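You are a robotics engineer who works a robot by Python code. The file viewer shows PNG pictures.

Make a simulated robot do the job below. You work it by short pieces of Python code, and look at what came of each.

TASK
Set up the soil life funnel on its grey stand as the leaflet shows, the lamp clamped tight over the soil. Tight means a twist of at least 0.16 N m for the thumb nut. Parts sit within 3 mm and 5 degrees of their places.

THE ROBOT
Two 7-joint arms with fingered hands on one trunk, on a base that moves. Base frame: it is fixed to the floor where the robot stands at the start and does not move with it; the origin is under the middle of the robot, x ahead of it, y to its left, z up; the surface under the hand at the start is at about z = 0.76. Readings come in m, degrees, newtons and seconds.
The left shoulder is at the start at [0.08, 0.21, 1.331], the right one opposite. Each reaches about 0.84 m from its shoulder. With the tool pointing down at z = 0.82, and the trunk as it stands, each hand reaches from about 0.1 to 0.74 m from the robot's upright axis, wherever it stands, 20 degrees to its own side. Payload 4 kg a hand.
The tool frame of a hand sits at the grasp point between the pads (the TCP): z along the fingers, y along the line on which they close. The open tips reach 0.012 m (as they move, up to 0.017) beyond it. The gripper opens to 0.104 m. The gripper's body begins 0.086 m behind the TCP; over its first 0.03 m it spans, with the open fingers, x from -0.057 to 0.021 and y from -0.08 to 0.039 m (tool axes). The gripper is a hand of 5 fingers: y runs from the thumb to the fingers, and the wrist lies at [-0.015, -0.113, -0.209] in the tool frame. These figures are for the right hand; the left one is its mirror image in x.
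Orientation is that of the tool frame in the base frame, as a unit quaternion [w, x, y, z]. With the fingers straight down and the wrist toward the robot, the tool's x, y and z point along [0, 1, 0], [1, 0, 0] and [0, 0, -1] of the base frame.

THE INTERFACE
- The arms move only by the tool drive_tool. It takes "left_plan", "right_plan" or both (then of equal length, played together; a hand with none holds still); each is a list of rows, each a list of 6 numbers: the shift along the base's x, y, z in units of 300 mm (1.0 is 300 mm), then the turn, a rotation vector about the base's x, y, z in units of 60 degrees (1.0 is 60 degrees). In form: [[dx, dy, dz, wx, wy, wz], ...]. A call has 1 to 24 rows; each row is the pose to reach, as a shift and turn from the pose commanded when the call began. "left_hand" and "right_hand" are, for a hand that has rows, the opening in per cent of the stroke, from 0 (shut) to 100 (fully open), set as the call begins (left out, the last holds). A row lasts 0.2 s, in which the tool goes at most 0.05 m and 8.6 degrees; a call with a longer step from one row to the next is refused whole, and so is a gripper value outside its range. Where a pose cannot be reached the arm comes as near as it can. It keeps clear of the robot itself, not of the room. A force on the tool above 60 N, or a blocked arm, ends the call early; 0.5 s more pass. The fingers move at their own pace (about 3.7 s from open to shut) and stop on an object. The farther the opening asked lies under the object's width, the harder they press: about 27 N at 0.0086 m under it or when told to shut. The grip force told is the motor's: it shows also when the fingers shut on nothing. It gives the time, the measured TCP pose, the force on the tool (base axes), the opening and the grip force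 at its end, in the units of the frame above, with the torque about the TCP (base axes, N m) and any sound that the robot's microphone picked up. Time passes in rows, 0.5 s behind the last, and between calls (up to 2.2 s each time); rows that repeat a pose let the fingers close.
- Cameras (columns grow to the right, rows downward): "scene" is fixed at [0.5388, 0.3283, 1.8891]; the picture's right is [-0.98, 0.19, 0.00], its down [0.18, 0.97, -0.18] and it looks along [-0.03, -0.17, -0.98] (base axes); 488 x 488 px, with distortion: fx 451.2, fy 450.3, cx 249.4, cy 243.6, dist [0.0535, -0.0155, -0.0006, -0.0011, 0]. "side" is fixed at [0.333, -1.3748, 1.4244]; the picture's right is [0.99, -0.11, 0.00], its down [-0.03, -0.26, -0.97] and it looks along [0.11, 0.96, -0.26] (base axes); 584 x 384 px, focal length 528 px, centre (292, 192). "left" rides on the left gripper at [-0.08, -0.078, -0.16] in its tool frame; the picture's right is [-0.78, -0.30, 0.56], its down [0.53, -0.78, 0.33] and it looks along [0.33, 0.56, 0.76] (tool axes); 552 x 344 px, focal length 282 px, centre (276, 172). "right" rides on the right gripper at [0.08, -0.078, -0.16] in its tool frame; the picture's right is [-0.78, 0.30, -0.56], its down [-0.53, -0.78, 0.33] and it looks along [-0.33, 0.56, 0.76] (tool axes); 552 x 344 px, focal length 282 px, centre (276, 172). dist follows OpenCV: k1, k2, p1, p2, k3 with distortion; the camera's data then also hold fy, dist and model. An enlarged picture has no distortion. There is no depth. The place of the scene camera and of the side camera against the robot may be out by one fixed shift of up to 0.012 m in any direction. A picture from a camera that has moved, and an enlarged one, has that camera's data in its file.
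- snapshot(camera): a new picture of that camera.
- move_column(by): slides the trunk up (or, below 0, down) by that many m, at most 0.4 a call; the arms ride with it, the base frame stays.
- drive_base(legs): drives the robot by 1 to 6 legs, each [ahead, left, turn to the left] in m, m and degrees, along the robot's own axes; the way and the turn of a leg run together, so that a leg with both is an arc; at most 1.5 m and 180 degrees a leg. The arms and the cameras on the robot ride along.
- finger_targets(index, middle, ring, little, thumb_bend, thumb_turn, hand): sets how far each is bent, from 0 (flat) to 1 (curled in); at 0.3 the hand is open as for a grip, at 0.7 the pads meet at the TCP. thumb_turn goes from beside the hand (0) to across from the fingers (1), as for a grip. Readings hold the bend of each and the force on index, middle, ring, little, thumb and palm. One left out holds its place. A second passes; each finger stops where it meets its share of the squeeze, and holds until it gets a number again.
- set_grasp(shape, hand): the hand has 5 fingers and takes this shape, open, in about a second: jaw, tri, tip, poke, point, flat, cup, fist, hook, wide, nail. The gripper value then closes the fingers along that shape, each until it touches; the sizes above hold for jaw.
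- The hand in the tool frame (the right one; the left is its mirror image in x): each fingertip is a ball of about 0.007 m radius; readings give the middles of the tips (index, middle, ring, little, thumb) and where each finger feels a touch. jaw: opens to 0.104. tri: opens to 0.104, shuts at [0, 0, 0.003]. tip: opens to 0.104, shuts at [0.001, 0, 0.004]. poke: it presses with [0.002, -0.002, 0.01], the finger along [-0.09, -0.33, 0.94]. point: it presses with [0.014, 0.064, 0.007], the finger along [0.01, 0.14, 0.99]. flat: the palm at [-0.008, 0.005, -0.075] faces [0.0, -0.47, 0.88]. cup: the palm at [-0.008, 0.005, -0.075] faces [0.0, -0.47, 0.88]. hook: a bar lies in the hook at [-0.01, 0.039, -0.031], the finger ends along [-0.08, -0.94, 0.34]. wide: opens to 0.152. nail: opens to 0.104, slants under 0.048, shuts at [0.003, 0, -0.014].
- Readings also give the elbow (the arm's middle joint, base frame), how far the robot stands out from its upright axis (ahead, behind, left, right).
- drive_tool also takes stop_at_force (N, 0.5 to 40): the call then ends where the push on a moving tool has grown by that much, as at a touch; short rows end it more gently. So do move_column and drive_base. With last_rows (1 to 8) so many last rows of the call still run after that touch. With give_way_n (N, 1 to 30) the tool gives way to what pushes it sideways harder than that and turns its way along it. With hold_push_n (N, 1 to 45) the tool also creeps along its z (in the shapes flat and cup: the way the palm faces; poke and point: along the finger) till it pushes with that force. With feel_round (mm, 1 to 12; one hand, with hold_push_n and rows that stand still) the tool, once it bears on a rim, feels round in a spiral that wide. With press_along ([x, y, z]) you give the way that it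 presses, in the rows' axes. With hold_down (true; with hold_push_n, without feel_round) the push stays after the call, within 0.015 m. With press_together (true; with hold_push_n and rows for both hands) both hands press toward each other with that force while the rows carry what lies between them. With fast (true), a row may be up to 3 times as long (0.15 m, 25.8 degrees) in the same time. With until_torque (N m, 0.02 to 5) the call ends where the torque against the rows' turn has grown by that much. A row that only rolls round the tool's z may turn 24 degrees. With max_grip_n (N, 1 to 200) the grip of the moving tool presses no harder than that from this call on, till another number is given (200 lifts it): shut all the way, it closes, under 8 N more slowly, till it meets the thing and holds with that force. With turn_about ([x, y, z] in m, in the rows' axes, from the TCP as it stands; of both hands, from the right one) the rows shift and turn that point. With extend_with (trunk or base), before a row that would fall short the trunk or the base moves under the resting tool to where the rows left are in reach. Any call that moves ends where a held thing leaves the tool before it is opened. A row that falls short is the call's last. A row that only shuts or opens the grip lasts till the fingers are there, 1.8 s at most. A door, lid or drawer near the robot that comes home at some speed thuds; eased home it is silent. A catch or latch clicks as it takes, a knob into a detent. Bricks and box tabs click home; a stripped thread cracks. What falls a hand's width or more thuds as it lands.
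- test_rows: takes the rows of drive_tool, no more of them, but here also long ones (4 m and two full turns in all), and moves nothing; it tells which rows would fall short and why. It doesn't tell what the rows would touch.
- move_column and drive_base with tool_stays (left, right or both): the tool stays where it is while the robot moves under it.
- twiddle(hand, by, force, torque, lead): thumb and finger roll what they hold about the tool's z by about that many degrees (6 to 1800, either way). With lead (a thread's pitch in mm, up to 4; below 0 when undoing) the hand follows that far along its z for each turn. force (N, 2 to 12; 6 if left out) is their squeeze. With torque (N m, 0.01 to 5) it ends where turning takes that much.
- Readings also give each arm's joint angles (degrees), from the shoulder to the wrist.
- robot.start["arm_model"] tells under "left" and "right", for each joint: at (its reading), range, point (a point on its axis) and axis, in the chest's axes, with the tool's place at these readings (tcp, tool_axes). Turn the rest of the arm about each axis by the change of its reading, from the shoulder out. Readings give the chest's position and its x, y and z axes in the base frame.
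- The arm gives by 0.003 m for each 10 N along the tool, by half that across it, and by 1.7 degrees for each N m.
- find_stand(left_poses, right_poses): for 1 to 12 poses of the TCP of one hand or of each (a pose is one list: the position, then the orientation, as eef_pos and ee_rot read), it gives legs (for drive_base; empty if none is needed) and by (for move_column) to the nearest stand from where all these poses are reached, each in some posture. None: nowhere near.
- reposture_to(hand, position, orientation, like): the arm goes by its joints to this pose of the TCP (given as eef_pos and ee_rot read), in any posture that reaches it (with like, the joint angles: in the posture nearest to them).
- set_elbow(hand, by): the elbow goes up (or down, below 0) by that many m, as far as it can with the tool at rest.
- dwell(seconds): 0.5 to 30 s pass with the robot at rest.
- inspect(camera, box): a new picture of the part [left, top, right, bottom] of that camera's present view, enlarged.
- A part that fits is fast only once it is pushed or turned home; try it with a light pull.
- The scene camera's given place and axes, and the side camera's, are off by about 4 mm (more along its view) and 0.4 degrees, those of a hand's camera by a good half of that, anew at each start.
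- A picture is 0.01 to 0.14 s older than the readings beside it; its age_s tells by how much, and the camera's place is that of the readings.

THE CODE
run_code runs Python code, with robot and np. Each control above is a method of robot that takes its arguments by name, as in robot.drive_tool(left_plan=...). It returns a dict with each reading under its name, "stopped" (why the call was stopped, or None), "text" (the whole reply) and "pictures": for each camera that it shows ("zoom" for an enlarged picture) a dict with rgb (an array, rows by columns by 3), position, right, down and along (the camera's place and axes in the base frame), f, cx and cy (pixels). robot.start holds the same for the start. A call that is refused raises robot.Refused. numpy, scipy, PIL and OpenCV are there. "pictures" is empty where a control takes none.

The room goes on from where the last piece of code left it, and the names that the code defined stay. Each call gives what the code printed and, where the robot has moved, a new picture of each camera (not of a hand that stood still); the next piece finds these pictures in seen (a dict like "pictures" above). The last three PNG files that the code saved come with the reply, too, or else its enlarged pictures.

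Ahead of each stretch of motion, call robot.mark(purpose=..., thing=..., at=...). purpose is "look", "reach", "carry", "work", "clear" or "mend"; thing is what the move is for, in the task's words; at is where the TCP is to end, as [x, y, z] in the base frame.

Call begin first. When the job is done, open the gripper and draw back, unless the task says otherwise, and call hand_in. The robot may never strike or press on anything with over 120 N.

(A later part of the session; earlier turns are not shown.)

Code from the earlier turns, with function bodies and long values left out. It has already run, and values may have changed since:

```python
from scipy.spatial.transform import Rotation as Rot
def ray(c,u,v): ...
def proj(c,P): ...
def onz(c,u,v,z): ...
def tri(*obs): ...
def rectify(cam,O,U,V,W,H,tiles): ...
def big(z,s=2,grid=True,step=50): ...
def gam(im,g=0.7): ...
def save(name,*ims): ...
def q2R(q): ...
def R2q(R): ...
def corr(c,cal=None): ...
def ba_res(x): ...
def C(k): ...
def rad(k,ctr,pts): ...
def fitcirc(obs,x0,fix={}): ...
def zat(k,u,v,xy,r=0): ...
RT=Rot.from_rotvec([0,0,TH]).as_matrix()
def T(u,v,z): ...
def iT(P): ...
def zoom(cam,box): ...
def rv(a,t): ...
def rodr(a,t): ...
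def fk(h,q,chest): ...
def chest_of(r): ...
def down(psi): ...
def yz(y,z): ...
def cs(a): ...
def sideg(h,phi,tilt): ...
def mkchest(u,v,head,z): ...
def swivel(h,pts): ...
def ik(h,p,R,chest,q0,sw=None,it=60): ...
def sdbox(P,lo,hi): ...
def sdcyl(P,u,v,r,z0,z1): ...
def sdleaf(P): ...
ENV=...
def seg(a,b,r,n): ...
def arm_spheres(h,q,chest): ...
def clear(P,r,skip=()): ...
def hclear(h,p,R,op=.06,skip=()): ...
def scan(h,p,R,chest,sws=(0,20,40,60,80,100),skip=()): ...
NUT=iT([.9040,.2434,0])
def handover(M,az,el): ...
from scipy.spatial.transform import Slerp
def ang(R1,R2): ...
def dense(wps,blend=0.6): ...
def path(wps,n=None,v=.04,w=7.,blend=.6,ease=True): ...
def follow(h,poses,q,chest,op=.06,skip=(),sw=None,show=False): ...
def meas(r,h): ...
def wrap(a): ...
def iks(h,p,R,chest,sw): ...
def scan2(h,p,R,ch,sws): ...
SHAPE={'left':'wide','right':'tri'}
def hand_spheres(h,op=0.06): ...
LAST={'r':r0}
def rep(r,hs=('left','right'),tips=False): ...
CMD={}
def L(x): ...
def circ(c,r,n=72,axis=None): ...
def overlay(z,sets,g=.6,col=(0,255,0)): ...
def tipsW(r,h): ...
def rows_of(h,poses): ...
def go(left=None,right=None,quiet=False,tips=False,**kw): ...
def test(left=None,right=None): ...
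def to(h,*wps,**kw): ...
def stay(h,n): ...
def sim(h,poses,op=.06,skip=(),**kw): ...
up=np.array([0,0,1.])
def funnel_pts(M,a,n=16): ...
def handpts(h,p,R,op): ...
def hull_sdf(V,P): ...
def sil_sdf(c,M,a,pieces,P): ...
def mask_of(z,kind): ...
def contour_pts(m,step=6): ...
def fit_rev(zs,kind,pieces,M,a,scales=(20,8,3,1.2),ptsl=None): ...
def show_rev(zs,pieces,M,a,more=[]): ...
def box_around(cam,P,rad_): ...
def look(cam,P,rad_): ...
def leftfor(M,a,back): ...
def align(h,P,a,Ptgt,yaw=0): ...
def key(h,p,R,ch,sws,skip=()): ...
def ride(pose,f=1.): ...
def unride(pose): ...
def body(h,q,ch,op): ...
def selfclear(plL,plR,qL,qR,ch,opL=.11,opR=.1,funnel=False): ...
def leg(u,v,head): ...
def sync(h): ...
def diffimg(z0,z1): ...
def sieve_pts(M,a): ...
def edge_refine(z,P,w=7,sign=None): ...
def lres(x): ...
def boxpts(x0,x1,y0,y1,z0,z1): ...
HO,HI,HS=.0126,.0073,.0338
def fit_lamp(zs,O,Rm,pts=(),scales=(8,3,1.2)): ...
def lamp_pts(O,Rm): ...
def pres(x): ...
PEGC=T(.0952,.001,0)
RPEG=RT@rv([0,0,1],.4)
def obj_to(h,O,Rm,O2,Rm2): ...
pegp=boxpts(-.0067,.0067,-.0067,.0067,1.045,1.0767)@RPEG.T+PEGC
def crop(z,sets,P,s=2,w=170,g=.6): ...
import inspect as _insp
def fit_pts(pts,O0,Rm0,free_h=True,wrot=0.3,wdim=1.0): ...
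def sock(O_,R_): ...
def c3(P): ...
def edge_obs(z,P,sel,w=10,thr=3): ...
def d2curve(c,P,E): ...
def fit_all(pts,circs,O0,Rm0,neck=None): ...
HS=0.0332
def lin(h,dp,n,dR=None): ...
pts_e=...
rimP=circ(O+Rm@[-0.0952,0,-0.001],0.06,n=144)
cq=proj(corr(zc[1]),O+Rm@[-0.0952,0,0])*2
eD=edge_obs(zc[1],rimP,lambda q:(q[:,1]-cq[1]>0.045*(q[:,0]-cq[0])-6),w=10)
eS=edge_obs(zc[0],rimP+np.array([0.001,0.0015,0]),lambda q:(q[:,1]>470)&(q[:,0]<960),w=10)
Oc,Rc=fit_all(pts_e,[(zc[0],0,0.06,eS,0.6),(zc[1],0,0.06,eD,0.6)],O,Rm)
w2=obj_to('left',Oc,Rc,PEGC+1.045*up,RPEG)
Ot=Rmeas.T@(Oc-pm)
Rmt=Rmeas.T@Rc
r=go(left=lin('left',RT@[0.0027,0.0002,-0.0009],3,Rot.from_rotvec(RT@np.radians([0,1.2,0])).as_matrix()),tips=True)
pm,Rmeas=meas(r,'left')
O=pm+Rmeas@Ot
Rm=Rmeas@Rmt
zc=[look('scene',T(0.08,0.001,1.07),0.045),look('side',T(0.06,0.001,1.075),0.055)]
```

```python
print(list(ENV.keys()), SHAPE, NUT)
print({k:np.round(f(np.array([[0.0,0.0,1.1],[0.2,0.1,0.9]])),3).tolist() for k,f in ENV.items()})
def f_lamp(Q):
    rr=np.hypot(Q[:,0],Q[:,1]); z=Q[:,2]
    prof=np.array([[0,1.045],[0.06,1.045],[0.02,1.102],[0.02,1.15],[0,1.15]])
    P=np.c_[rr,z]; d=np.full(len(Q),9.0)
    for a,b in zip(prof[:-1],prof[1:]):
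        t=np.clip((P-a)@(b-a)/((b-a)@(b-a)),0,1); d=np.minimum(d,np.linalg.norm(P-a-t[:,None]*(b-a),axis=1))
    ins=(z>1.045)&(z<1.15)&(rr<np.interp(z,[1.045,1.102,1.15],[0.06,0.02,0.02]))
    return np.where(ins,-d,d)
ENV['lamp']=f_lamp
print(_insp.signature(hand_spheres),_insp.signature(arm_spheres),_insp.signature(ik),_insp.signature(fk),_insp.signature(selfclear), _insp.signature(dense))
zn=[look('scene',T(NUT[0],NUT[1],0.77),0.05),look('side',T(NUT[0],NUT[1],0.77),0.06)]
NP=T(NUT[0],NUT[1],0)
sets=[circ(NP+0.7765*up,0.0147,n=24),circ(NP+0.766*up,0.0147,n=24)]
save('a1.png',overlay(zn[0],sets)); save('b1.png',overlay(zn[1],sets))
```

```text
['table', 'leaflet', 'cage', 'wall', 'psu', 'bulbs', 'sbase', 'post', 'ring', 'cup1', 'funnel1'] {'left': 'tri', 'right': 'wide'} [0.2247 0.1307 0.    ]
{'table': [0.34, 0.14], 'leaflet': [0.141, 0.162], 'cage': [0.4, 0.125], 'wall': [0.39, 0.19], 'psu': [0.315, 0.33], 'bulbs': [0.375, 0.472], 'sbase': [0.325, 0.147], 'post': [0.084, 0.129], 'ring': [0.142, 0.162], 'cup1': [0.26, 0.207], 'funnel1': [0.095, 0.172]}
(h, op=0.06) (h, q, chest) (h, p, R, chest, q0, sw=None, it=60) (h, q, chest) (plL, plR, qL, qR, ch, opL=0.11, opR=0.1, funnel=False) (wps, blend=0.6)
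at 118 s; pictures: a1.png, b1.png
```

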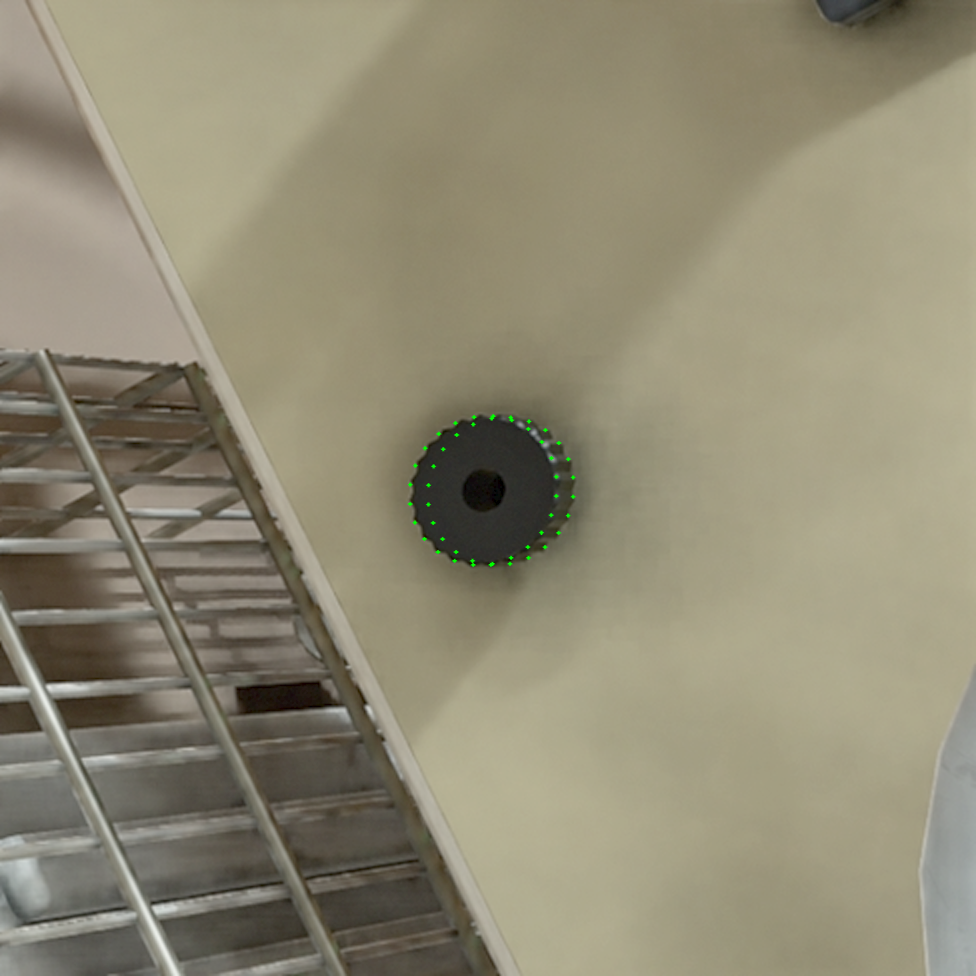

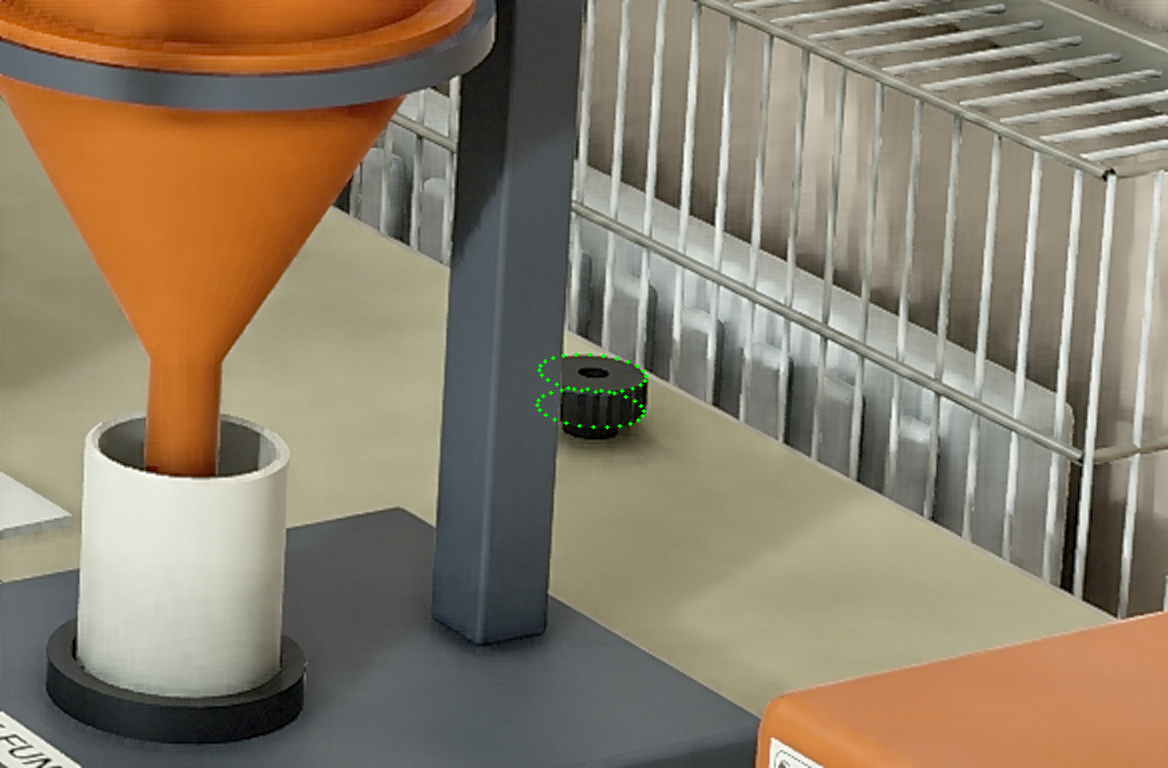

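```python
def path2(wps,n=None,v=0.04,w=7.0,blend=0.5,ease=True):
    P=np.array([x[0] for x in wps]); Rs=Rot.from_matrix([x[1] for x in wps])
    seg=np.maximum(np.linalg.norm(np.diff(P,axis=0),axis=1)/v,np.degrees((Rs[1:]*Rs[:-1].inv()).magnitude())/w)+1e-6
    S=np.r_[0,np.cumsum(seg)]; sl=Slerp(S,Rs); s=np.linspace(0,S[-1],600)
    pl=lambda t: np.stack([np.interp(t,S,P[:,k]) for k in range(3)],-1)
    Q=pl(s); RR=sl(np.clip(s,0,S[-1])).as_matrix()
    for i in range(1,len(wps)-1):
        b=blend*min(seg[i-1],seg[i]); m=np.where(abs(s-S[i])<b)[0]
        A,Bp,Cc=pl(S[i]-b),P[i],pl(S[i]+b); Ra_,Rc_=sl([max(0,S[i]-b),min(S[-1],S[i]+b)])
        wa=(Ra_*Rs[i].inv()).as_rotvec(); wc=(Rc_*Rs[i].inv()).as_rotvec()
        for j in m:
            t=(s[j]-S[i]+b)/(2*b); Q[j]=(1-t)**2*A+2*t*(1-t)*Bp+t*t*Cc
            RR[j]=(Rot.from_rotvec((1-t)**2*wa+t*t*wc)*Rs[i]).as_matrix()
    Rq=Rot.from_matrix(RR)
    d=np.maximum(np.linalg.norm(np.diff(Q,axis=0),axis=1)/v,np.degrees((Rq[1:]*Rq[:-1].inv()).magnitude())/w)+1e-9
    Lc=np.r_[0,np.cumsum(d)]
    if n is None: n=int(np.ceil(Lc[-1]+(1.6 if ease else 0)))
    wt=np.ones(n)
    if ease and n>3: wt[[0,-1]]=0.45; wt[[1,-2]]=0.8
    t=np.minimum(np.cumsum(wt)/wt.sum()*Lc[-1],Lc[-1])
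    return list(zip(np.stack([np.interp(t,Lc,Q[:,k]) for k in range(3)],-1),Slerp(Lc,Rq)(t).as_matrix()))
def to2(h,*wps,**kw): return path2([CMD[h]]+list(wps),**kw)
r=LAST['r']; ch0=chest_of(r); q0=np.array(r['left_joint angles']); qR=np.array(r['right_joint angles'])
print(iT(ch0[0]), mkchest(-0.5016,0.2095,-35,1.35)[0],ch0[0])
lift=to2('left',(CMD['left'][0]+0.06*up,CMD['left'][1]),n=3)
out=follow('left',lift,q0,ch0,skip=('lamp',)); print(type(out), out if not isinstance(out,list) else len(out))
```

```text
[-0.4907  0.2093  1.3512] [0.1902 0.0877 1.35  ] [0.2006 0.091  1.3512]
  left n=3 q=[25, 93, -81, 95, 57, -102, 92] sw=86 err=0.0000 dq=2 arm=('lamp', 0.187) hand=('post', 0.06) minq2=88 minq6=99 elbow=[-0.0095  0.3058  1.3625]
<class 'numpy.ndarray'> [  25.4967   92.6468  -81.3681   94.8053   57.0409 -102.3864   91.9488]
at 118 s; pictures: none, as the robot has not moved
```

```python
def drv(u,v,head):
    x,y,h=LAST['r']['robot x, y, heading']; b0=np.array([x,y,0]); b1=T(u,v,0)
    Rz=Rot.from_rotvec([0,0,np.radians(head+18.5-h)]).as_matrix()
    return lambda pr:(b1+Rz@(pr[0]-b0),Rz@pr[1])
SHAPE['left']='tip'
q1=out; P1=lift[-1]
for (u,v,hd) in [(-0.42,0.217,-35),(-0.42,0.217,-43),(-0.41,0.217,-45),(-0.43,0.217,-50),(-0.44,0.217,-60)]:
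    X=drv(u,v,hd); ch=X(ch0); P2=X(P1)
    print('stand',u,v,hd,'left at',iT(P2[0]),'right at',iT(X(CMD['right'])[0]),hclear('right',*X(CMD['right']),op=0.14))
    for psi in (-30,-45,-60):
        g=(NP+0.775*up,down(psi)); a=(NP+1.12*up,down(psi)); 
        pl=path2([P2,(NP+1.2*up,down(psi*0.7)),(NP+0.95*up,down(psi)),g])
        print(' psi',psi,end=''); follow('left',pl,q1,ch,op=0.05,skip=('table',))
```

```text
stand -0.42 0.217 -35 left at [0.0847 0.0062 1.1931] right at [-0.1489 -0.123   1.03  ] ('lamp', 0.049)
 psi -30  left n=16 q=[46, 47, -102, 47, 28, -23, 47] sw=79 err=0.0000 dq=9 arm=('leaflet', 0.019) hand=('cage', 0.03) minq2=47 minq6=23 elbow=[-0.0124  0.4045  1.1495]
 psi -45  left n=16 q=[47, 48, -102, 43, 66, -17, -2] sw=82 err=0.0001 dq=12 arm=('leaflet', 0.029) hand=('cage', 0.025) minq2=48 minq6=17 elbow=[-0.0089  0.4075  1.1544]
 psi -60  left n=17 q=[44, 44, -84, 36, 90, -28, -52] sw=68 err=0.0001 dq=14 arm=('leaflet', 0.023) hand=('cage', 0.024) minq2=44 minq6=28 elbow=[-0.0236  0.3961  1.1361]
stand -0.42 0.217 -43 left at [ 0.0505 -0.0619  1.1931] right at [-0.1988 -0.1574  1.03  ] ('lamp', 0.11)
 psi -30  left n=18 q=[63, 45, -104, 54, 24, -24, 46] sw=76 err=0.0000 dq=8 arm=('leaflet', 0.015) hand=('cage', 0.03) minq2=45 minq6=24 elbow=[-0.0156  0.4077  1.1426]
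 psi -45  left n=18 q=[63, 47, -105, 50, 60, -17, 1] sw=81 err=0.0001 dq=10 arm=('leaflet', 0.028) hand=('cage', 0.025) minq2=47 minq6=17 elbow=[-0.008   0.4109  1.1514]
 psi -60  left n=18 q=[62, 43, -90, 43, 87, -28, -50] sw=68 err=0.0001 dq=13 arm=('leaflet', 0.021) hand=('cage', 0.024) minq2=43 minq6=28 elbow=[-0.0232  0.3999  1.1325]
stand -0.41 0.217 -45 left at [ 0.0505 -0.0782  1.1931] right at [-0.202  -0.1649  1.03  ] ('lamp', 0.119)
 psi -30  left n=18 q=[69, 44, -106, 58, 21, -25, 47] sw=75 err=0.0000 dq=8 arm=('leaflet', 0.015) hand=('cage', 0.03) minq2=44 minq6=25 elbow=[-0.0127  0.4125  1.1389]
 psi -45  left n=18 q=[69, 46, -107, 54, 54, -18, 5] sw=80 err=0.0001 dq=9 arm=('leaflet', 0.029) hand=('cage', 0.025) minq2=46 minq6=18 elbow=[-0.0037  0.4164  1.1492]
 psi -60  left n=18 q=[68, 43, -94, 48, 84, -27, -47] sw=69 err=0.0001 dq=13 arm=('leaflet', 0.023) hand=('cage', 0.024) minq2=43 minq6=27 elbow=[-0.0178  0.4069  1.132 ]
stand -0.43 0.217 -50 left at [ 0.003  -0.1172  1.1931] right at [-0.2561 -0.1816  1.03  ] ('lamp', 0.172)
 psi -30  left n=20 q=[76, 44, -105, 56, 27, -23, 39] sw=75 err=0.0000 dq=7 arm=('leaflet', 0.01) hand=('cage', 0.03) minq2=44 minq6=23 elbow=[-0.0293  0.4     1.139 ]
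 psi -45  left n=20 q=[76, 46, -104, 52, 64, -18, -9] sw=78 err=0.0001 dq=9 arm=('leaflet', 0.021) hand=('cage', 0.025) minq2=46 minq6=18 elbow=[-0.0221  0.4022  1.1466]
 psi -60  left n=20 q=[74, 42, -89, 45, 86, -30, -54] sw=66 err=0.0001 dq=11 arm=('leaflet', 0.015) hand=('cage', 0.024) minq2=42 minq6=30 elbow=[-0.035   0.388   1.1286]
stand -0.44 0.217 -60 left at [-0.0716 -0.1873  1.1931] right at [-0.3379 -0.2057  1.03  ] ('bulbs', 0.199)
 psi -30  left n=22 q=[95, 43, -105, 58, 33, -22, 26] sw=73 err=0.0000 dq=8 arm=('leaflet', 0.001) hand=('cage', 0.03) minq2=43 minq6=22 elbow=[-0.0511  0.3831  1.1351]
 psi -45  left n=22 q=[94, 43, -101, 53, 70, -22, -24] sw=73 err=0.0001 dq=8 arm=('leaflet', 0.008) hand=('cage', 0.025) minq2=43 minq6=22 elbow=[-0.0487  0.382   1.1362]
 psi -60  left n=22 q=[90, 41, -86, 46, 86, -34, -61] sw=63 err=0.0001 dq=11 arm=('leaflet', 0.007) hand=('cage', 0.024) minq2=41 minq6=34 elbow=[-0.053   0.3643  1.1232]
at 118 s; pictures: none, as the robot has not moved
```

```python
Pq,rq=arm_spheres('left',q0,ch0); print(np.c_[iT(Pq),rq].round(3))
for (u,v,hd) in [(-0.415,0.217,-38),(-0.41,0.217,-43)]:
    X=drv(u,v,hd); ch=X(ch0); P2=X(P1)
    print('stand',u,v,hd,'left at',iT(P2[0]),'right at',iT(X(CMD['right'])[0]),hclear('right',*X(CMD['right']),op=0.14))
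    for psi,pa in ((-45,-15),(-45,-45),(-50,-15),(-50,-50),(-55,-55),(-60,-60),(-70,-70),(-80,-80)):
        g=(NP+0.775*up,down(psi))
        pl=path2([P2,(NP+1.19*up,down(pa)),(NP+0.92*up,down(psi)),g])
        print(' psi',psi,pa,end=''); follow('left',pl,q1,ch,op=0.05,skip=('table',))
    for psi in (-45,-60,-75): print(psi,key('left',NP+0.775*up,down(psi),ch,(70,85,100,115),skip=('table',)))
zz=look('side',T(-0.05,0.2,1.2),0.2)
save('b1.png',overlay(zz,[circ(p,r_,n=40,axis=p-corr(zz)['position']) for p,r_ in zip(Pq,rq)]))
```

```text
[[-0.308  0.336  1.352  0.045]
 [-0.275  0.333  1.35   0.045]
 [-0.242  0.329  1.347  0.045]
 [-0.209  0.326  1.345  0.045]
 [-0.176  0.323  1.343  0.045]
 [-0.142  0.32   1.341  0.045]
 [-0.109  0.317  1.339  0.045]
 [-0.076  0.314  1.337  0.045]
 [-0.043  0.31   1.335  0.045]
 [-0.01   0.307  1.333  0.045]
 [-0.01   0.307  1.333  0.04 ]
 [-0.017  0.285  1.334  0.04 ]
 [-0.025  0.264  1.335  0.04 ]
 [-0.033  0.242  1.336  0.04 ]
 [-0.041  0.22   1.337  0.04 ]
 [-0.048  0.198  1.338  0.04 ]
 [-0.056  0.177  1.339  0.04 ]
 [-0.064  0.155  1.34   0.04 ]
 [-0.072  0.133  1.341  0.04 ]
 [-0.079  0.111  1.342  0.04 ]
 [-0.087  0.089  1.343  0.04 ]
 [-0.095  0.068  1.344  0.04 ]
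 [-0.103  0.046  1.345  0.04 ]
 [-0.11   0.024  1.346  0.04 ]
 [-0.008  0.308  1.358  0.052]
 [-0.011  0.307  1.308  0.052]
 [-0.091  0.019  1.36   0.04 ]
 [-0.13   0.029  1.331  0.04 ]]
stand -0.415 0.217 -38 left at [ 0.078  -0.0199  1.1931] right at [-0.162  -0.1367  1.03  ] ('lamp', 0.069)
 psi -45 -15  left n=17 q=[53, 51, -111, 47, 62, -14, 9] sw=90 err=0.0001 dq=8 arm=('leaflet', 0.041) hand=('cage', 0.025) minq2=51 minq6=14 elbow=[0.0095 0.4103 1.1675]
 psi -45 -45  left n=17 q=[54, 46, -102, 47, 59, -18, 1] sw=79 err=0.0001 dq=14 arm=('leaflet', 0.027) hand=('cage', 0.025) minq2=46 minq6=18 elbow=[-0.009  0.413  1.148]
 psi -50 -15  left n=17 q=[53, 50, -107, 46, 79, -15, -15] sw=87 err=0.0001 dq=8 arm=('leaflet', 0.041) hand=('cage', 0.024) minq2=50 minq6=15 elbow=[0.0057 0.4106 1.163 ]
 psi -50 -50  left n=17 q=[54, 46, -98, 46, 72, -20, -19] sw=76 err=0.0001 dq=15 arm=('leaflet', 0.026) hand=('cage', 0.024) minq2=46 minq6=20 elbow=[-0.013   0.4116  1.1435]
 psi -55 -55  left n=18 q=[54, 44, -92, 43, 80, -23, -36] sw=71 err=0.0001 dq=14 arm=('leaflet', 0.023) hand=('cage', 0.024) minq2=44 minq6=23 elbow=[-0.0189  0.4078  1.1365]
 psi -60 -60  left n=18 q=[52, 43, -86, 41, 86, -28, -49] sw=67 err=0.0001 dq=15 arm=('leaflet', 0.022) hand=('cage', 0.024) minq2=43 minq6=28 elbow=[-0.0218  0.4021  1.132 ]
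 psi -70 -70  left n=20 q=[48, 43, -78, 34, 93, -36, -69] sw=63 err=0.0001 dq=15 arm=('leaflet', 0.026) hand=('cage', 0.025) minq2=43 minq6=36 elbow=[-0.0187  0.3878  1.1306]
 psi -80 -80  left n=21 q=[43, 45, -73, 26, 99, -44, -85] sw=62 err=0.0001 dq=14 arm=('leaflet', 0.037) hand=('cage', 0.028) minq2=45 minq6=44 elbow=[-0.0082  0.3687  1.1365]
-45 sw70:[55, 43, -94, 47, 57, -21, -4] 0.015 | sw85:[53, 49, -107, 47, 61, -16, 6] 0.035 | sw100:[50, 55, -119, 47, 62, -10, 18] 0.052 | sw115:[46, 60, -130, 47, 52, -5, 42] 0.059
-60 sw70:[52, 44, -89, 41, 89, -26, -49] 0.026 | sw85:[51, 49, -103, 41, 104, -21, -50] 0.045 | sw100:[49, 54, -116, 41, 124, -17, -57] 0.062 | sw115:[46, 59, -128, 41, 153, -13, -72] 0.076
-75 sw70:[46, 46, -83, 30, 105, -38, -78] 0.04 | sw85:[46, 50, -98, 30, 121, -34, -81] 0.056 | sw100:[45, 54, -111, 30, 140, -31, -85] 0.072 | sw115:[43, 57, -125, 30, 160, -29, -92] 0.085
stand -0.41 0.217 -43 left at [ 0.0605 -0.0619  1.1931] right at [-0.1888 -0.1574  1.03  ] ('lamp', 0.104)
 psi -45 -15  left n=18 q=[64, 50, -113, 53, 55, -15, 14] sw=89 err=0.0001 dq=7 arm=('leaflet', 0.042) hand=('cage', 0.025) minq2=50 minq6=15 elbow=[0.0134 0.4148 1.1658]
 psi -45 -45  left n=18 q=[66, 45, -104, 53, 54, -19, 3] sw=77 err=0.0000 dq=12 arm=('leaflet', 0.026) hand=('cage', 0.025) minq2=45 minq6=19 elbow=[-0.0083  0.4167  1.1443]
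 psi -50 -15  left n=18 q=[63, 51, -113, 51, 74, -14, -9] sw=91 err=0.0001 dq=8 arm=('leaflet', 0.047) hand=('cage', 0.024) minq2=51 minq6=14 elbow=[0.0168 0.4137 1.1691]
 psi -50 -50  left n=18 q=[66, 45, -101, 51, 68, -20, -16] sw=76 err=0.0001 dq=13 arm=('leaflet', 0.027) hand=('cage', 0.024) minq2=45 minq6=20 elbow=[-0.0103  0.4155  1.1419]
 psi -55 -55  left n=18 q=[65, 43, -96, 49, 77, -23, -33] sw=71 err=0.0001 dq=14 arm=('leaflet', 0.023) hand=('cage', 0.024) minq2=43 minq6=23 elbow=[-0.0164  0.4119  1.1348]
 psi -60 -60  left n=18 q=[64, 42, -91, 46, 83, -27, -47] sw=67 err=0.0001 dq=16 arm=('leaflet', 0.021) hand=('cage', 0.024) minq2=42 minq6=27 elbow=[-0.02    0.4065  1.1295]
 psi -70 -70  left n=19 q=[61, 42, -83, 41, 90, -36, -67] sw=63 err=0.0001 dq=16 arm=('leaflet', 0.024) hand=('cage', 0.025) minq2=42 minq6=36 elbow=[-0.0178  0.3934  1.1263]
 psi -80 -80  left n=20 q=[55, 43, -77, 34, 96, -44, -82] sw=62 err=0.0001 dq=15 arm=('leaflet', 0.032) hand=('cage', 0.028) minq2=43 minq6=44 elbow=[-0.0073  0.3775  1.1301]
-45 sw70:[67, 42, -98, 53, 53, -21, -2] 0.015 | sw85:[64, 49, -110, 53, 55, -16, 10] 0.037 | sw100:[61, 55, -121, 53, 51, -11, 28] 0.055 | sw115:[56, 60, -132, 53, 30, -6, 63] 0.059
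-60 sw70:[64, 43, -93, 46, 85, -26, -47] 0.025 | sw85:[63, 49, -106, 46, 99, -20, -47] 0.047 | sw100:[60, 54, -118, 46, 119, -15, -54] 0.066 | sw115:[56, 59, -130, 46, 152, -11, -73] 0.081
-75 sw70:[59, 45, -87, 37, 101, -37, -75] 0.038 | sw85:[58, 50, -101, 37, 118, -33, -78] 0.056 | sw100:[56, 54, -114, 37, 137, -29, -84] 0.077 | sw115:[53, 58, -127, 37, 159, -26, -93] 0.092
at 118 s; pictures: b1.png
```

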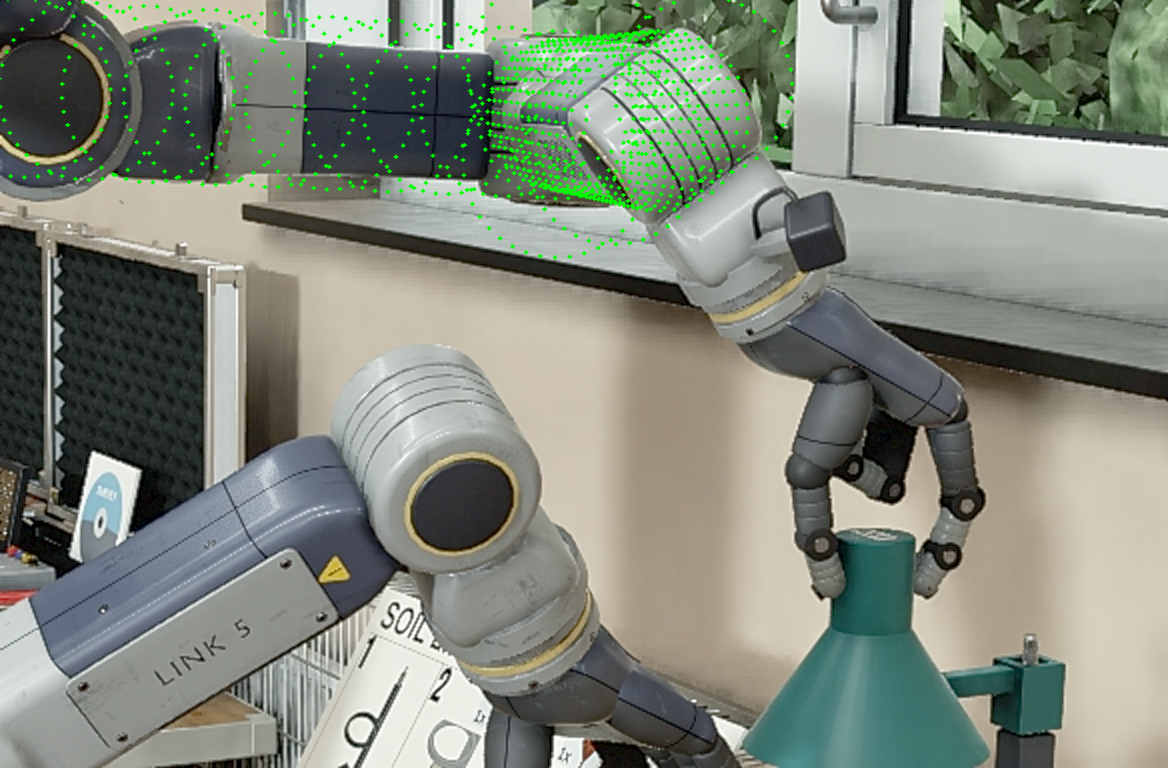

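```python
sL=robot.snapshot('left')['pictures']['left']; sL['cam']='left'; sS=robot.snapshot('side')['pictures']['side']; sS['cam']='side'
o=tri((corr(sL),161,42),(corr(sS),466,130)); print(o, iT(o[0]) if isinstance(o,tuple) else iT(o))
for (u,v,hd) in [(-0.415,0.217,-41)]:
    X=drv(u,v,hd); ch=X(ch0); P2=X(P1)
    print('stand',u,v,hd,'left at',iT(P2[0]),'right at',iT(X(CMD['right'])[0]),hclear('right',*X(CMD['right']),op=0.14))
    for psi,pa,zt in ((-55,-8,0.92),(-60,-8,0.92),(-60,-15,0.92),(-60,-15,0.86),(-60,-8,0.86),(-65,-15,0.86),(-70,-15,0.86)):
        g=(NP+0.775*up,down(psi))
        pl=path2([P2,(NP+RT@[-0.015,0,0]+1.18*up,down(pa)),(NP+zt*up,down(psi)),g])
        print(' psi',psi,pa,zt,end=''); qg=follow('left',pl,q1,ch,op=0.05,skip=('table',))
        print('      hand',min([hclear('left',p,R,op=0.06,skip=('table','cage')) for p,R in pl],key=lambda x:x[1]))
        for pb in (-45,-60):
            pl=path2([g,(NP+RT@[-0.01,0,0]+1.0*up,down(psi)),(T(0.16,0.07,1.15),down(pb)),(PEGC+1.15*up,down(pb)),(PEGC+1.093*up,down(pb))])
            print('      back',pb,end=''); follow('left',pl,qg,ch,op=0.035,skip=('table','post','cage'))
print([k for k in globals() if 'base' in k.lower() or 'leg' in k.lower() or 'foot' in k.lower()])
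```

```text
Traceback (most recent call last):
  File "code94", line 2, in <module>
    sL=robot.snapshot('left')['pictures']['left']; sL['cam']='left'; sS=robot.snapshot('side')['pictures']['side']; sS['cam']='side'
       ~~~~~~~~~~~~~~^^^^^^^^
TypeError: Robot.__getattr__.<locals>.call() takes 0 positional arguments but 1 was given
at 118 s; pictures: none, as the robot has not moved
```

```python
def snap(c):
    z=dict(robot.snapshot(camera=c)['pictures'][c]); z['cam']=c; return z
sL=snap('left'); sS=snap('side')
o=tri((corr(sL),161,42),(corr(sS),470,129)); print(o, iT(o[0]) if isinstance(o,tuple) else iT(o))
for (u,v,hd) in [(-0.415,0.217,-41)]:
    X=drv(u,v,hd); ch=X(ch0); P2=X(P1)
    print('stand',u,v,hd,'left at',iT(P2[0]),'right at',iT(X(CMD['right'])[0]),hclear('right',*X(CMD['right']),op=0.14))
    for psi,pa,zt in ((-55,-8,0.92),(-60,-8,0.92),(-60,-15,0.92),(-60,-15,0.86),(-60,-8,0.86),(-65,-15,0.86),(-70,-15,0.86)):
        g=(NP+0.775*up,down(psi))
        pl=path2([P2,(NP+RT@[-0.015,0,0]+1.18*up,down(pa)),(NP+zt*up,down(psi)),g])
        print(' psi',psi,pa,zt,end=''); qg=follow('left',pl,q1,ch,op=0.05,skip=('table',))
        print('      hand',min([hclear('left',p,R,op=0.06,skip=('table','cage')) for p,R in pl],key=lambda x:x[1]))
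        for pb in (-60,):
            pl=path2([g,(NP+RT@[-0.01,0,0]+1.0*up,down(psi)),(T(0.16,0.07,1.15),down(pb)),(PEGC+1.15*up,down(pb)),(PEGC+1.093*up,down(pb))])
            print('      back',pb,end=''); follow('left',pl,qg,ch,op=0.035,skip=('table','post','cage'))
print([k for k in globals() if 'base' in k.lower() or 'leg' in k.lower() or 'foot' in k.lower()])
save('c1.png',gam(big(sL))); save('b1.png',gam(big(sS)))
```

```text
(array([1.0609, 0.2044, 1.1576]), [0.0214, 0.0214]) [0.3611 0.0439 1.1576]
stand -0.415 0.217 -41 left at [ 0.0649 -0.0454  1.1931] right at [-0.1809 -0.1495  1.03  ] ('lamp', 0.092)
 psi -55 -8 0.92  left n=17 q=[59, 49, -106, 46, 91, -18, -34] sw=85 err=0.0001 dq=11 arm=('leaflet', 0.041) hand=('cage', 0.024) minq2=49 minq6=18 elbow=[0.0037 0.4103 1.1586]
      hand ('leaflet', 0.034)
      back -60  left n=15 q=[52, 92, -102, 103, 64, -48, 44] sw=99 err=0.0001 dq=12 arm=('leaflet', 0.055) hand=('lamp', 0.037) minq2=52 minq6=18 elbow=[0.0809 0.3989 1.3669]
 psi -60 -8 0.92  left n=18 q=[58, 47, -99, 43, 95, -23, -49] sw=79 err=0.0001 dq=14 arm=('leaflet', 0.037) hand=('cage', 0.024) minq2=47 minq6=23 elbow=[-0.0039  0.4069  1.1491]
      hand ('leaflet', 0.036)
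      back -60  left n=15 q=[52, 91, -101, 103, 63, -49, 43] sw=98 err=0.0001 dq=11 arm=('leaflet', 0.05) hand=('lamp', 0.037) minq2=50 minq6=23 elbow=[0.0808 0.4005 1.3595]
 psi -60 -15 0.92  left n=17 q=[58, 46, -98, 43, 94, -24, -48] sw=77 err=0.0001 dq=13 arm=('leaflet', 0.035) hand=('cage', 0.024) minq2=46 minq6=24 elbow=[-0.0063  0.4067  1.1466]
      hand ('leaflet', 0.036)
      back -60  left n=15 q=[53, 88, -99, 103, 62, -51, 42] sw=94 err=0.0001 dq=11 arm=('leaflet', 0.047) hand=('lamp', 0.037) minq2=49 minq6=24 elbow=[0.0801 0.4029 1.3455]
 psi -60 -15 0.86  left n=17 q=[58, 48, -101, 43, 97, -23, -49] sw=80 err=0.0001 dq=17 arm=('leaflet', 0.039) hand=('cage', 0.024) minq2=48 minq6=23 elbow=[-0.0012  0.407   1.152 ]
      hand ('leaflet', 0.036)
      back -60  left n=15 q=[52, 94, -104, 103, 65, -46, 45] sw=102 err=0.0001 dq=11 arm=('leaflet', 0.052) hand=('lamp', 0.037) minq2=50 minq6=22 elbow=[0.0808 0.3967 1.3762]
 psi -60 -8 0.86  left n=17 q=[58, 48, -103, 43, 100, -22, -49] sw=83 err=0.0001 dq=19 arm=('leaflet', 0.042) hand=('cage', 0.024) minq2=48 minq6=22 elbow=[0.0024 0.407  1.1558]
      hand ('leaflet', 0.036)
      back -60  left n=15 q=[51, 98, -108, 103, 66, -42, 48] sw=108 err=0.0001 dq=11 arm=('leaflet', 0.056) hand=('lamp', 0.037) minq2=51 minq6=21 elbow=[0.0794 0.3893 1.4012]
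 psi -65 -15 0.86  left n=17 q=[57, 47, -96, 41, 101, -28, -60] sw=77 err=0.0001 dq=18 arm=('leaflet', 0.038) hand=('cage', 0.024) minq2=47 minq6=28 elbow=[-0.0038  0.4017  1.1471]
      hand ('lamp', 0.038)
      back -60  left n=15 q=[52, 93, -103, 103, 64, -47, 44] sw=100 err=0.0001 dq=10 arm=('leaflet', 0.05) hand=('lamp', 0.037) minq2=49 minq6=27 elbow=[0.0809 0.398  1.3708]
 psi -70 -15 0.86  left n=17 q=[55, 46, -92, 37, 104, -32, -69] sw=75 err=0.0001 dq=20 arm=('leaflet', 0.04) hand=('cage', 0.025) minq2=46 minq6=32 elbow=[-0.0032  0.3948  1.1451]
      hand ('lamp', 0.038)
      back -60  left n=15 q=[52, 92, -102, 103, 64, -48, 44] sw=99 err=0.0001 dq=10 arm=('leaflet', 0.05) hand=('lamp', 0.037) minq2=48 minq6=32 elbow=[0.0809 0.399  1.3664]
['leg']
at 118 s; pictures: c1.png, b1.png
```

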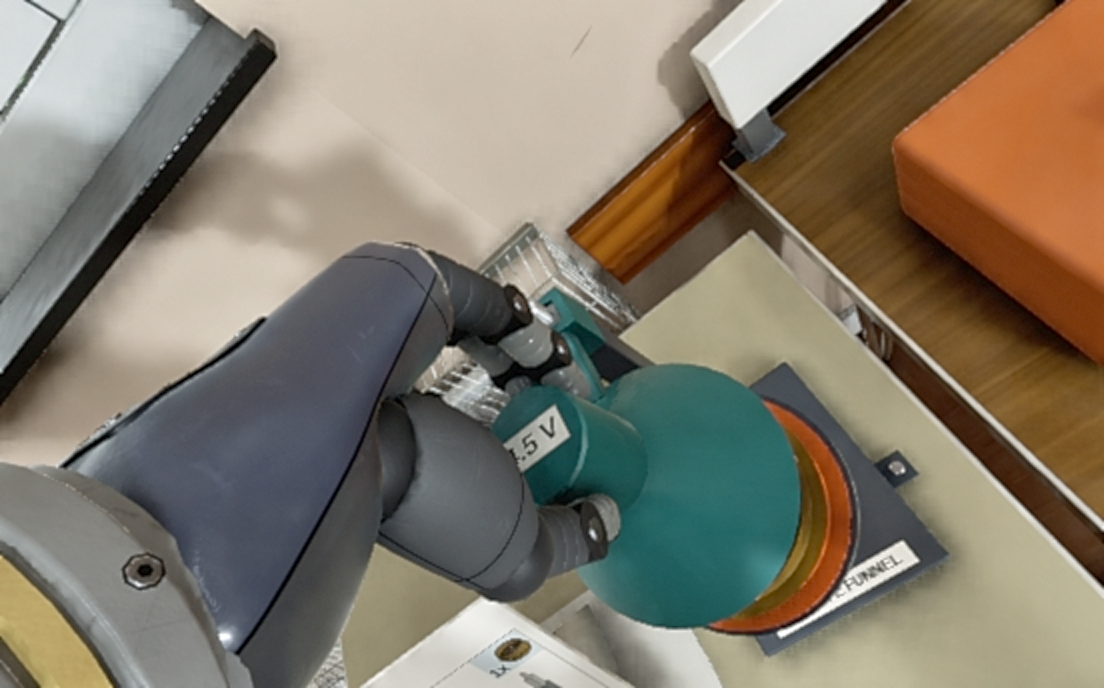

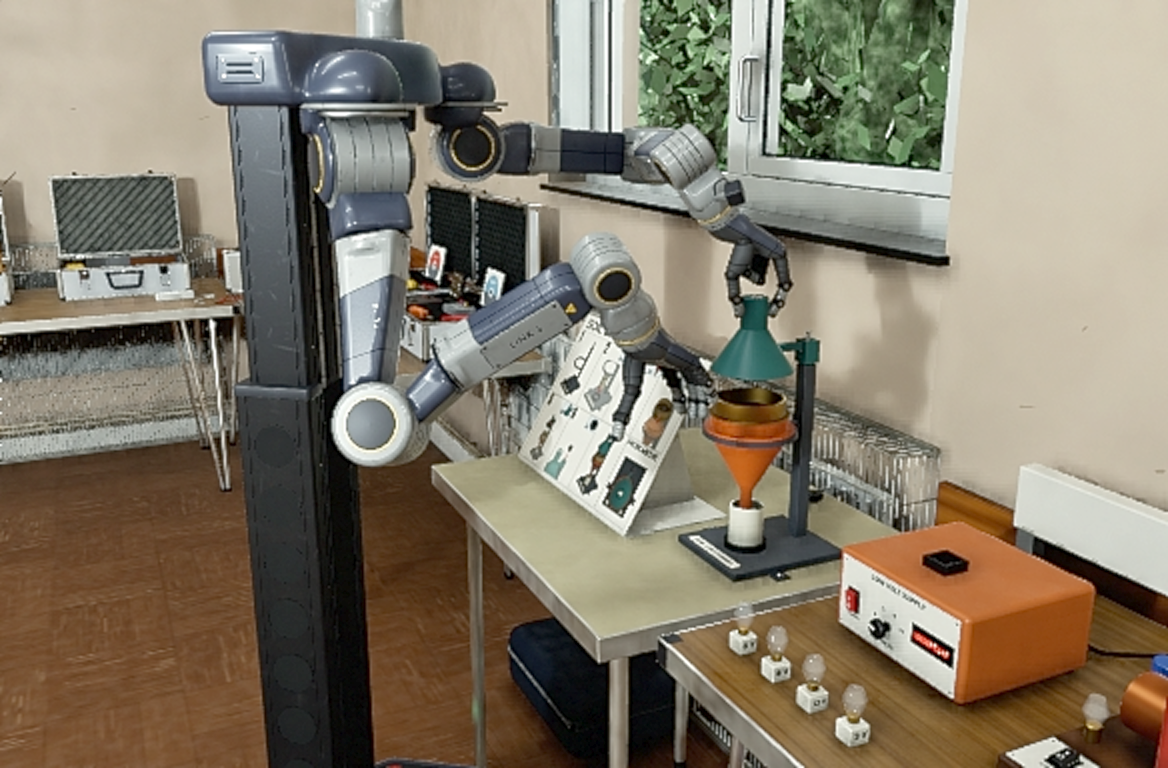

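```python
print(iT(tri((corr(sL),137,26),(corr(sS),472,131))[0]))
SHAPE['left']='tri'
r=go(left=lin('left',RT@[0.0012,0.0003,-0.0018],2),tips=False)
zc=[look('side',T(0.06,0.001,1.075),0.055)]
F=np.array(r['left_contact_force'])
if np.linalg.norm(F)<6:
    tgt=CMD['left'][0]+RT@[-0.003,0,0.062]
    robot.mark(purpose='clear',thing='lamp',at=L(tgt))
    r=go(left=stay('left',4)+[(CMD['left'][0]+(tgt-CMD['left'][0])*s,CMD['left'][1]) for s in (0.12,0.45,0.85,1)],left_hand=70)
zc.append(look('side',T(0.06,0.001,1.075),0.055)); zc.append(look('scene',T(0.04,0.001,1.07),0.08))
save('b1.png',overlay(zc[0],[lamp_pts(PEGC+1.045*up,RPEG)])[:,300:900],overlay(zc[1],[lamp_pts(PEGC+1.045*up,RPEG)])[:,50:900])
save('a1.png',overlay(zc[2],[lamp_pts(PEGC+1.045*up,RPEG)]))
```

```text
[0.3997 0.0635 1.163 ]
t 119.0 stopped None base [0.1901, 0.0877, -16.4] chest [0.1995, 0.0903, 1.3513]
  > left_touch: [[-0.005, 0.017, 0.0038], [0.0072, 0.0181, 0.0038], -, -, [0.0002, -0.0214, 0.0023]]
  > left joints allow a turn about the tool's z of: [220.0, -110.0]
 left T=[ 0.0021 -0.0009  1.1316] F=[-1.1, -0.9, -0.9] M=[-0.03, -0.02, -0.09] w=0.0313 gf=19.8 ff=[10.1, 9.6, 0.0, 0.0, 19.0, 0.0] q=[25.9, 86.4, -88.2, 96.4, 50.5, -97.6, 96.0] sw=86
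    off cmd [-0.0024 -0.0009  0.0003] [-0.113  -0.1804 -0.1539]
t 122.0 stopped None base [0.1901, 0.0877, -16.4] chest [0.1998, 0.0912, 1.3529]
  > left joints allow a turn about the tool's z of: [180.0, -100.0]
 left T=[-0.0009  0.      1.1921] F=[0.1, -0.4, 0.4] M=[-0.01, 0.01, 0.0] w=0.0732 gf=0.0 ff=[0.0, 0.0, 0.0, 0.0, 0.0, 0.0] q=[25.1, 92.1, -81.3, 96.1, 56.4, -103.3, 93.1] sw=86
    off cmd [-0.0025  0.     -0.0012] [-0.1119 -0.1805 -0.0645]
at 122 s; pictures: scene, left, side, b1.png, a1.png
```

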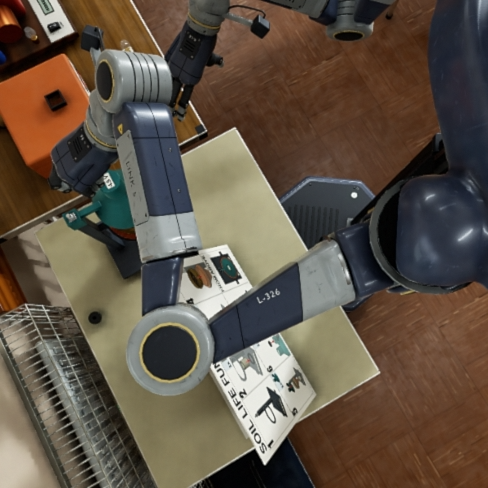

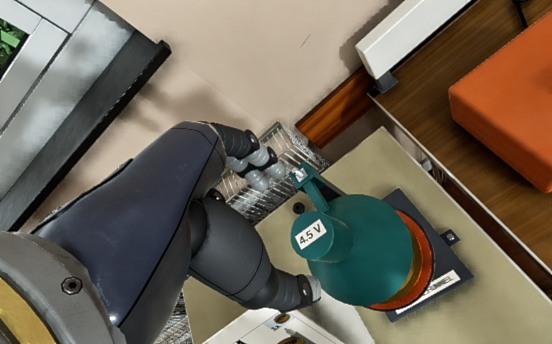

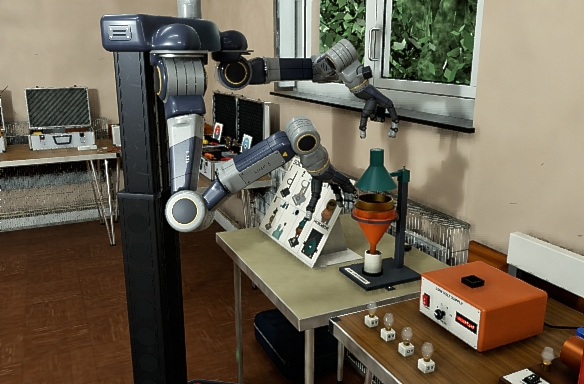

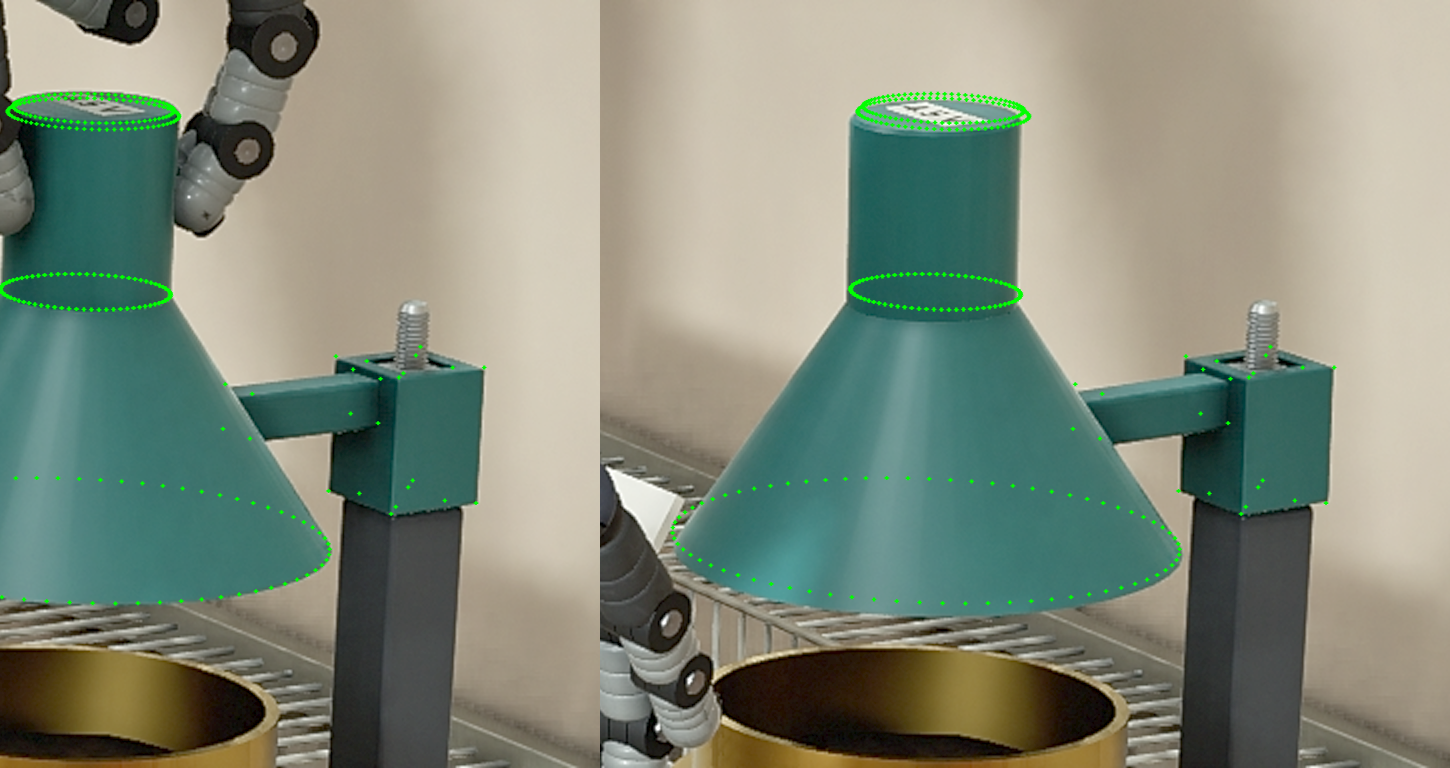

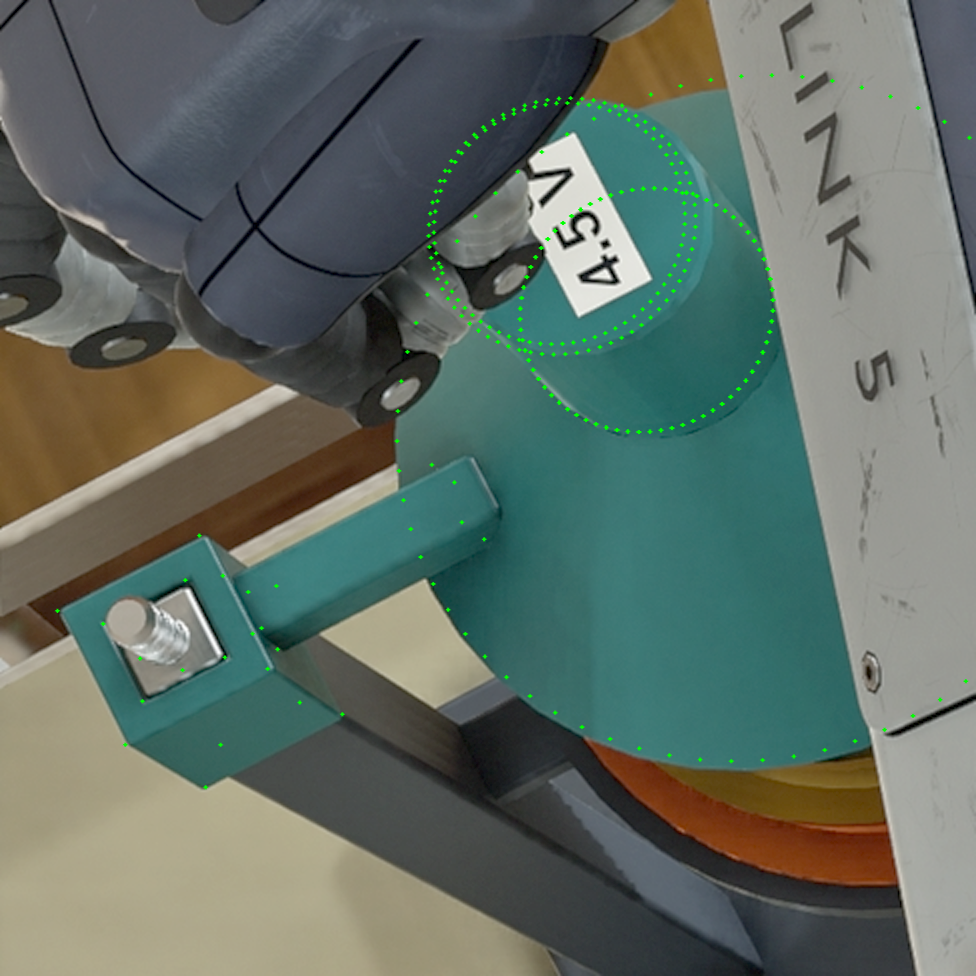

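```python
robot.mark(purpose='reach',thing='thumb nut',at=L(NP+0.775*up))
r=robot.set_grasp(shape='tip',hand='left'); SHAPE['left']='tip'; LAST['r']=r
lg=leg(-0.415,0.217,-43); print(lg)
r=robot.drive_base(legs=[lg]); LAST['r']=r
for h in ('left','right'): CMD[h]=meas(r,h)
rep(r,tips=True)
zc=[look('scene',PEGC+1.085*up,0.04),look('side',PEGC+1.085*up,0.04)]
sets=[circ(PEGC+1.094*up,0.004,n=12),circ(PEGC+1.0767*up,0.004,n=12)]
save('a1.png',crop(zc[0],sets,PEGC+1.085*up),crop(zc[1],sets,PEGC+1.085*up))
```

```text
[0.06281739666008597, 0.060387147539426096, -8.100000000000001]
t 124.6 stopped None base [0.2761, 0.128, -24.6] chest [0.283, 0.1262, 1.3543]
 left T=[ 0.053  -0.0601  1.1907] F=[-0.5, -0.3, -0.1] M=[-0.01, -0.01, -0.02] w=0.0992 gf=0.0 ff=[0.1, 0.0, 0.0, 0.1, 0.0, 0.0] q=[25.3, 92.1, -81.3, 96.2, 56.4, -103.4, 93.2] sw=86
    off cmd [0. 0. 0.] [0. 0. 0.]
    bend [0.3, 0.93, 0.95, 0.96, 0.13, 0.97] tips [[-0.0003, 0.0581, 0.0021], [0.0092, -0.0044, -0.0465], [0.0253, -0.0068, -0.0548], [0.0374, -0.0087, -0.0608], [0.0001, -0.0605, 0.001]]
 right T=[-0.1929 -0.1582  1.0299] F=[0.5, -0.6, -0.3] M=[0.01, -0.02, -0.01] w=0.1247 gf=0.0 ff=[0.0, 0.0, 0.0, 0.1, 0.1, 0.0] q=[54.2, 21.5, -58.5, 110.9, 47.2, -92.5, -38.6] sw=20
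    off cmd [0. 0. 0.] [0. 0. 0.]
    bend [0.25, 0.24, 0.23, 0.17, 0.0, 1.0] tips [[0.0061, 0.0693, -0.0037], [-0.0106, 0.0688, -0.0011], [-0.0285, 0.0705, -0.0062], [-0.0431, 0.066, -0.0267], [0.0003, -0.0698, -0.0039]]
at 125 s; pictures: scene, right, left, side, a1.png
```

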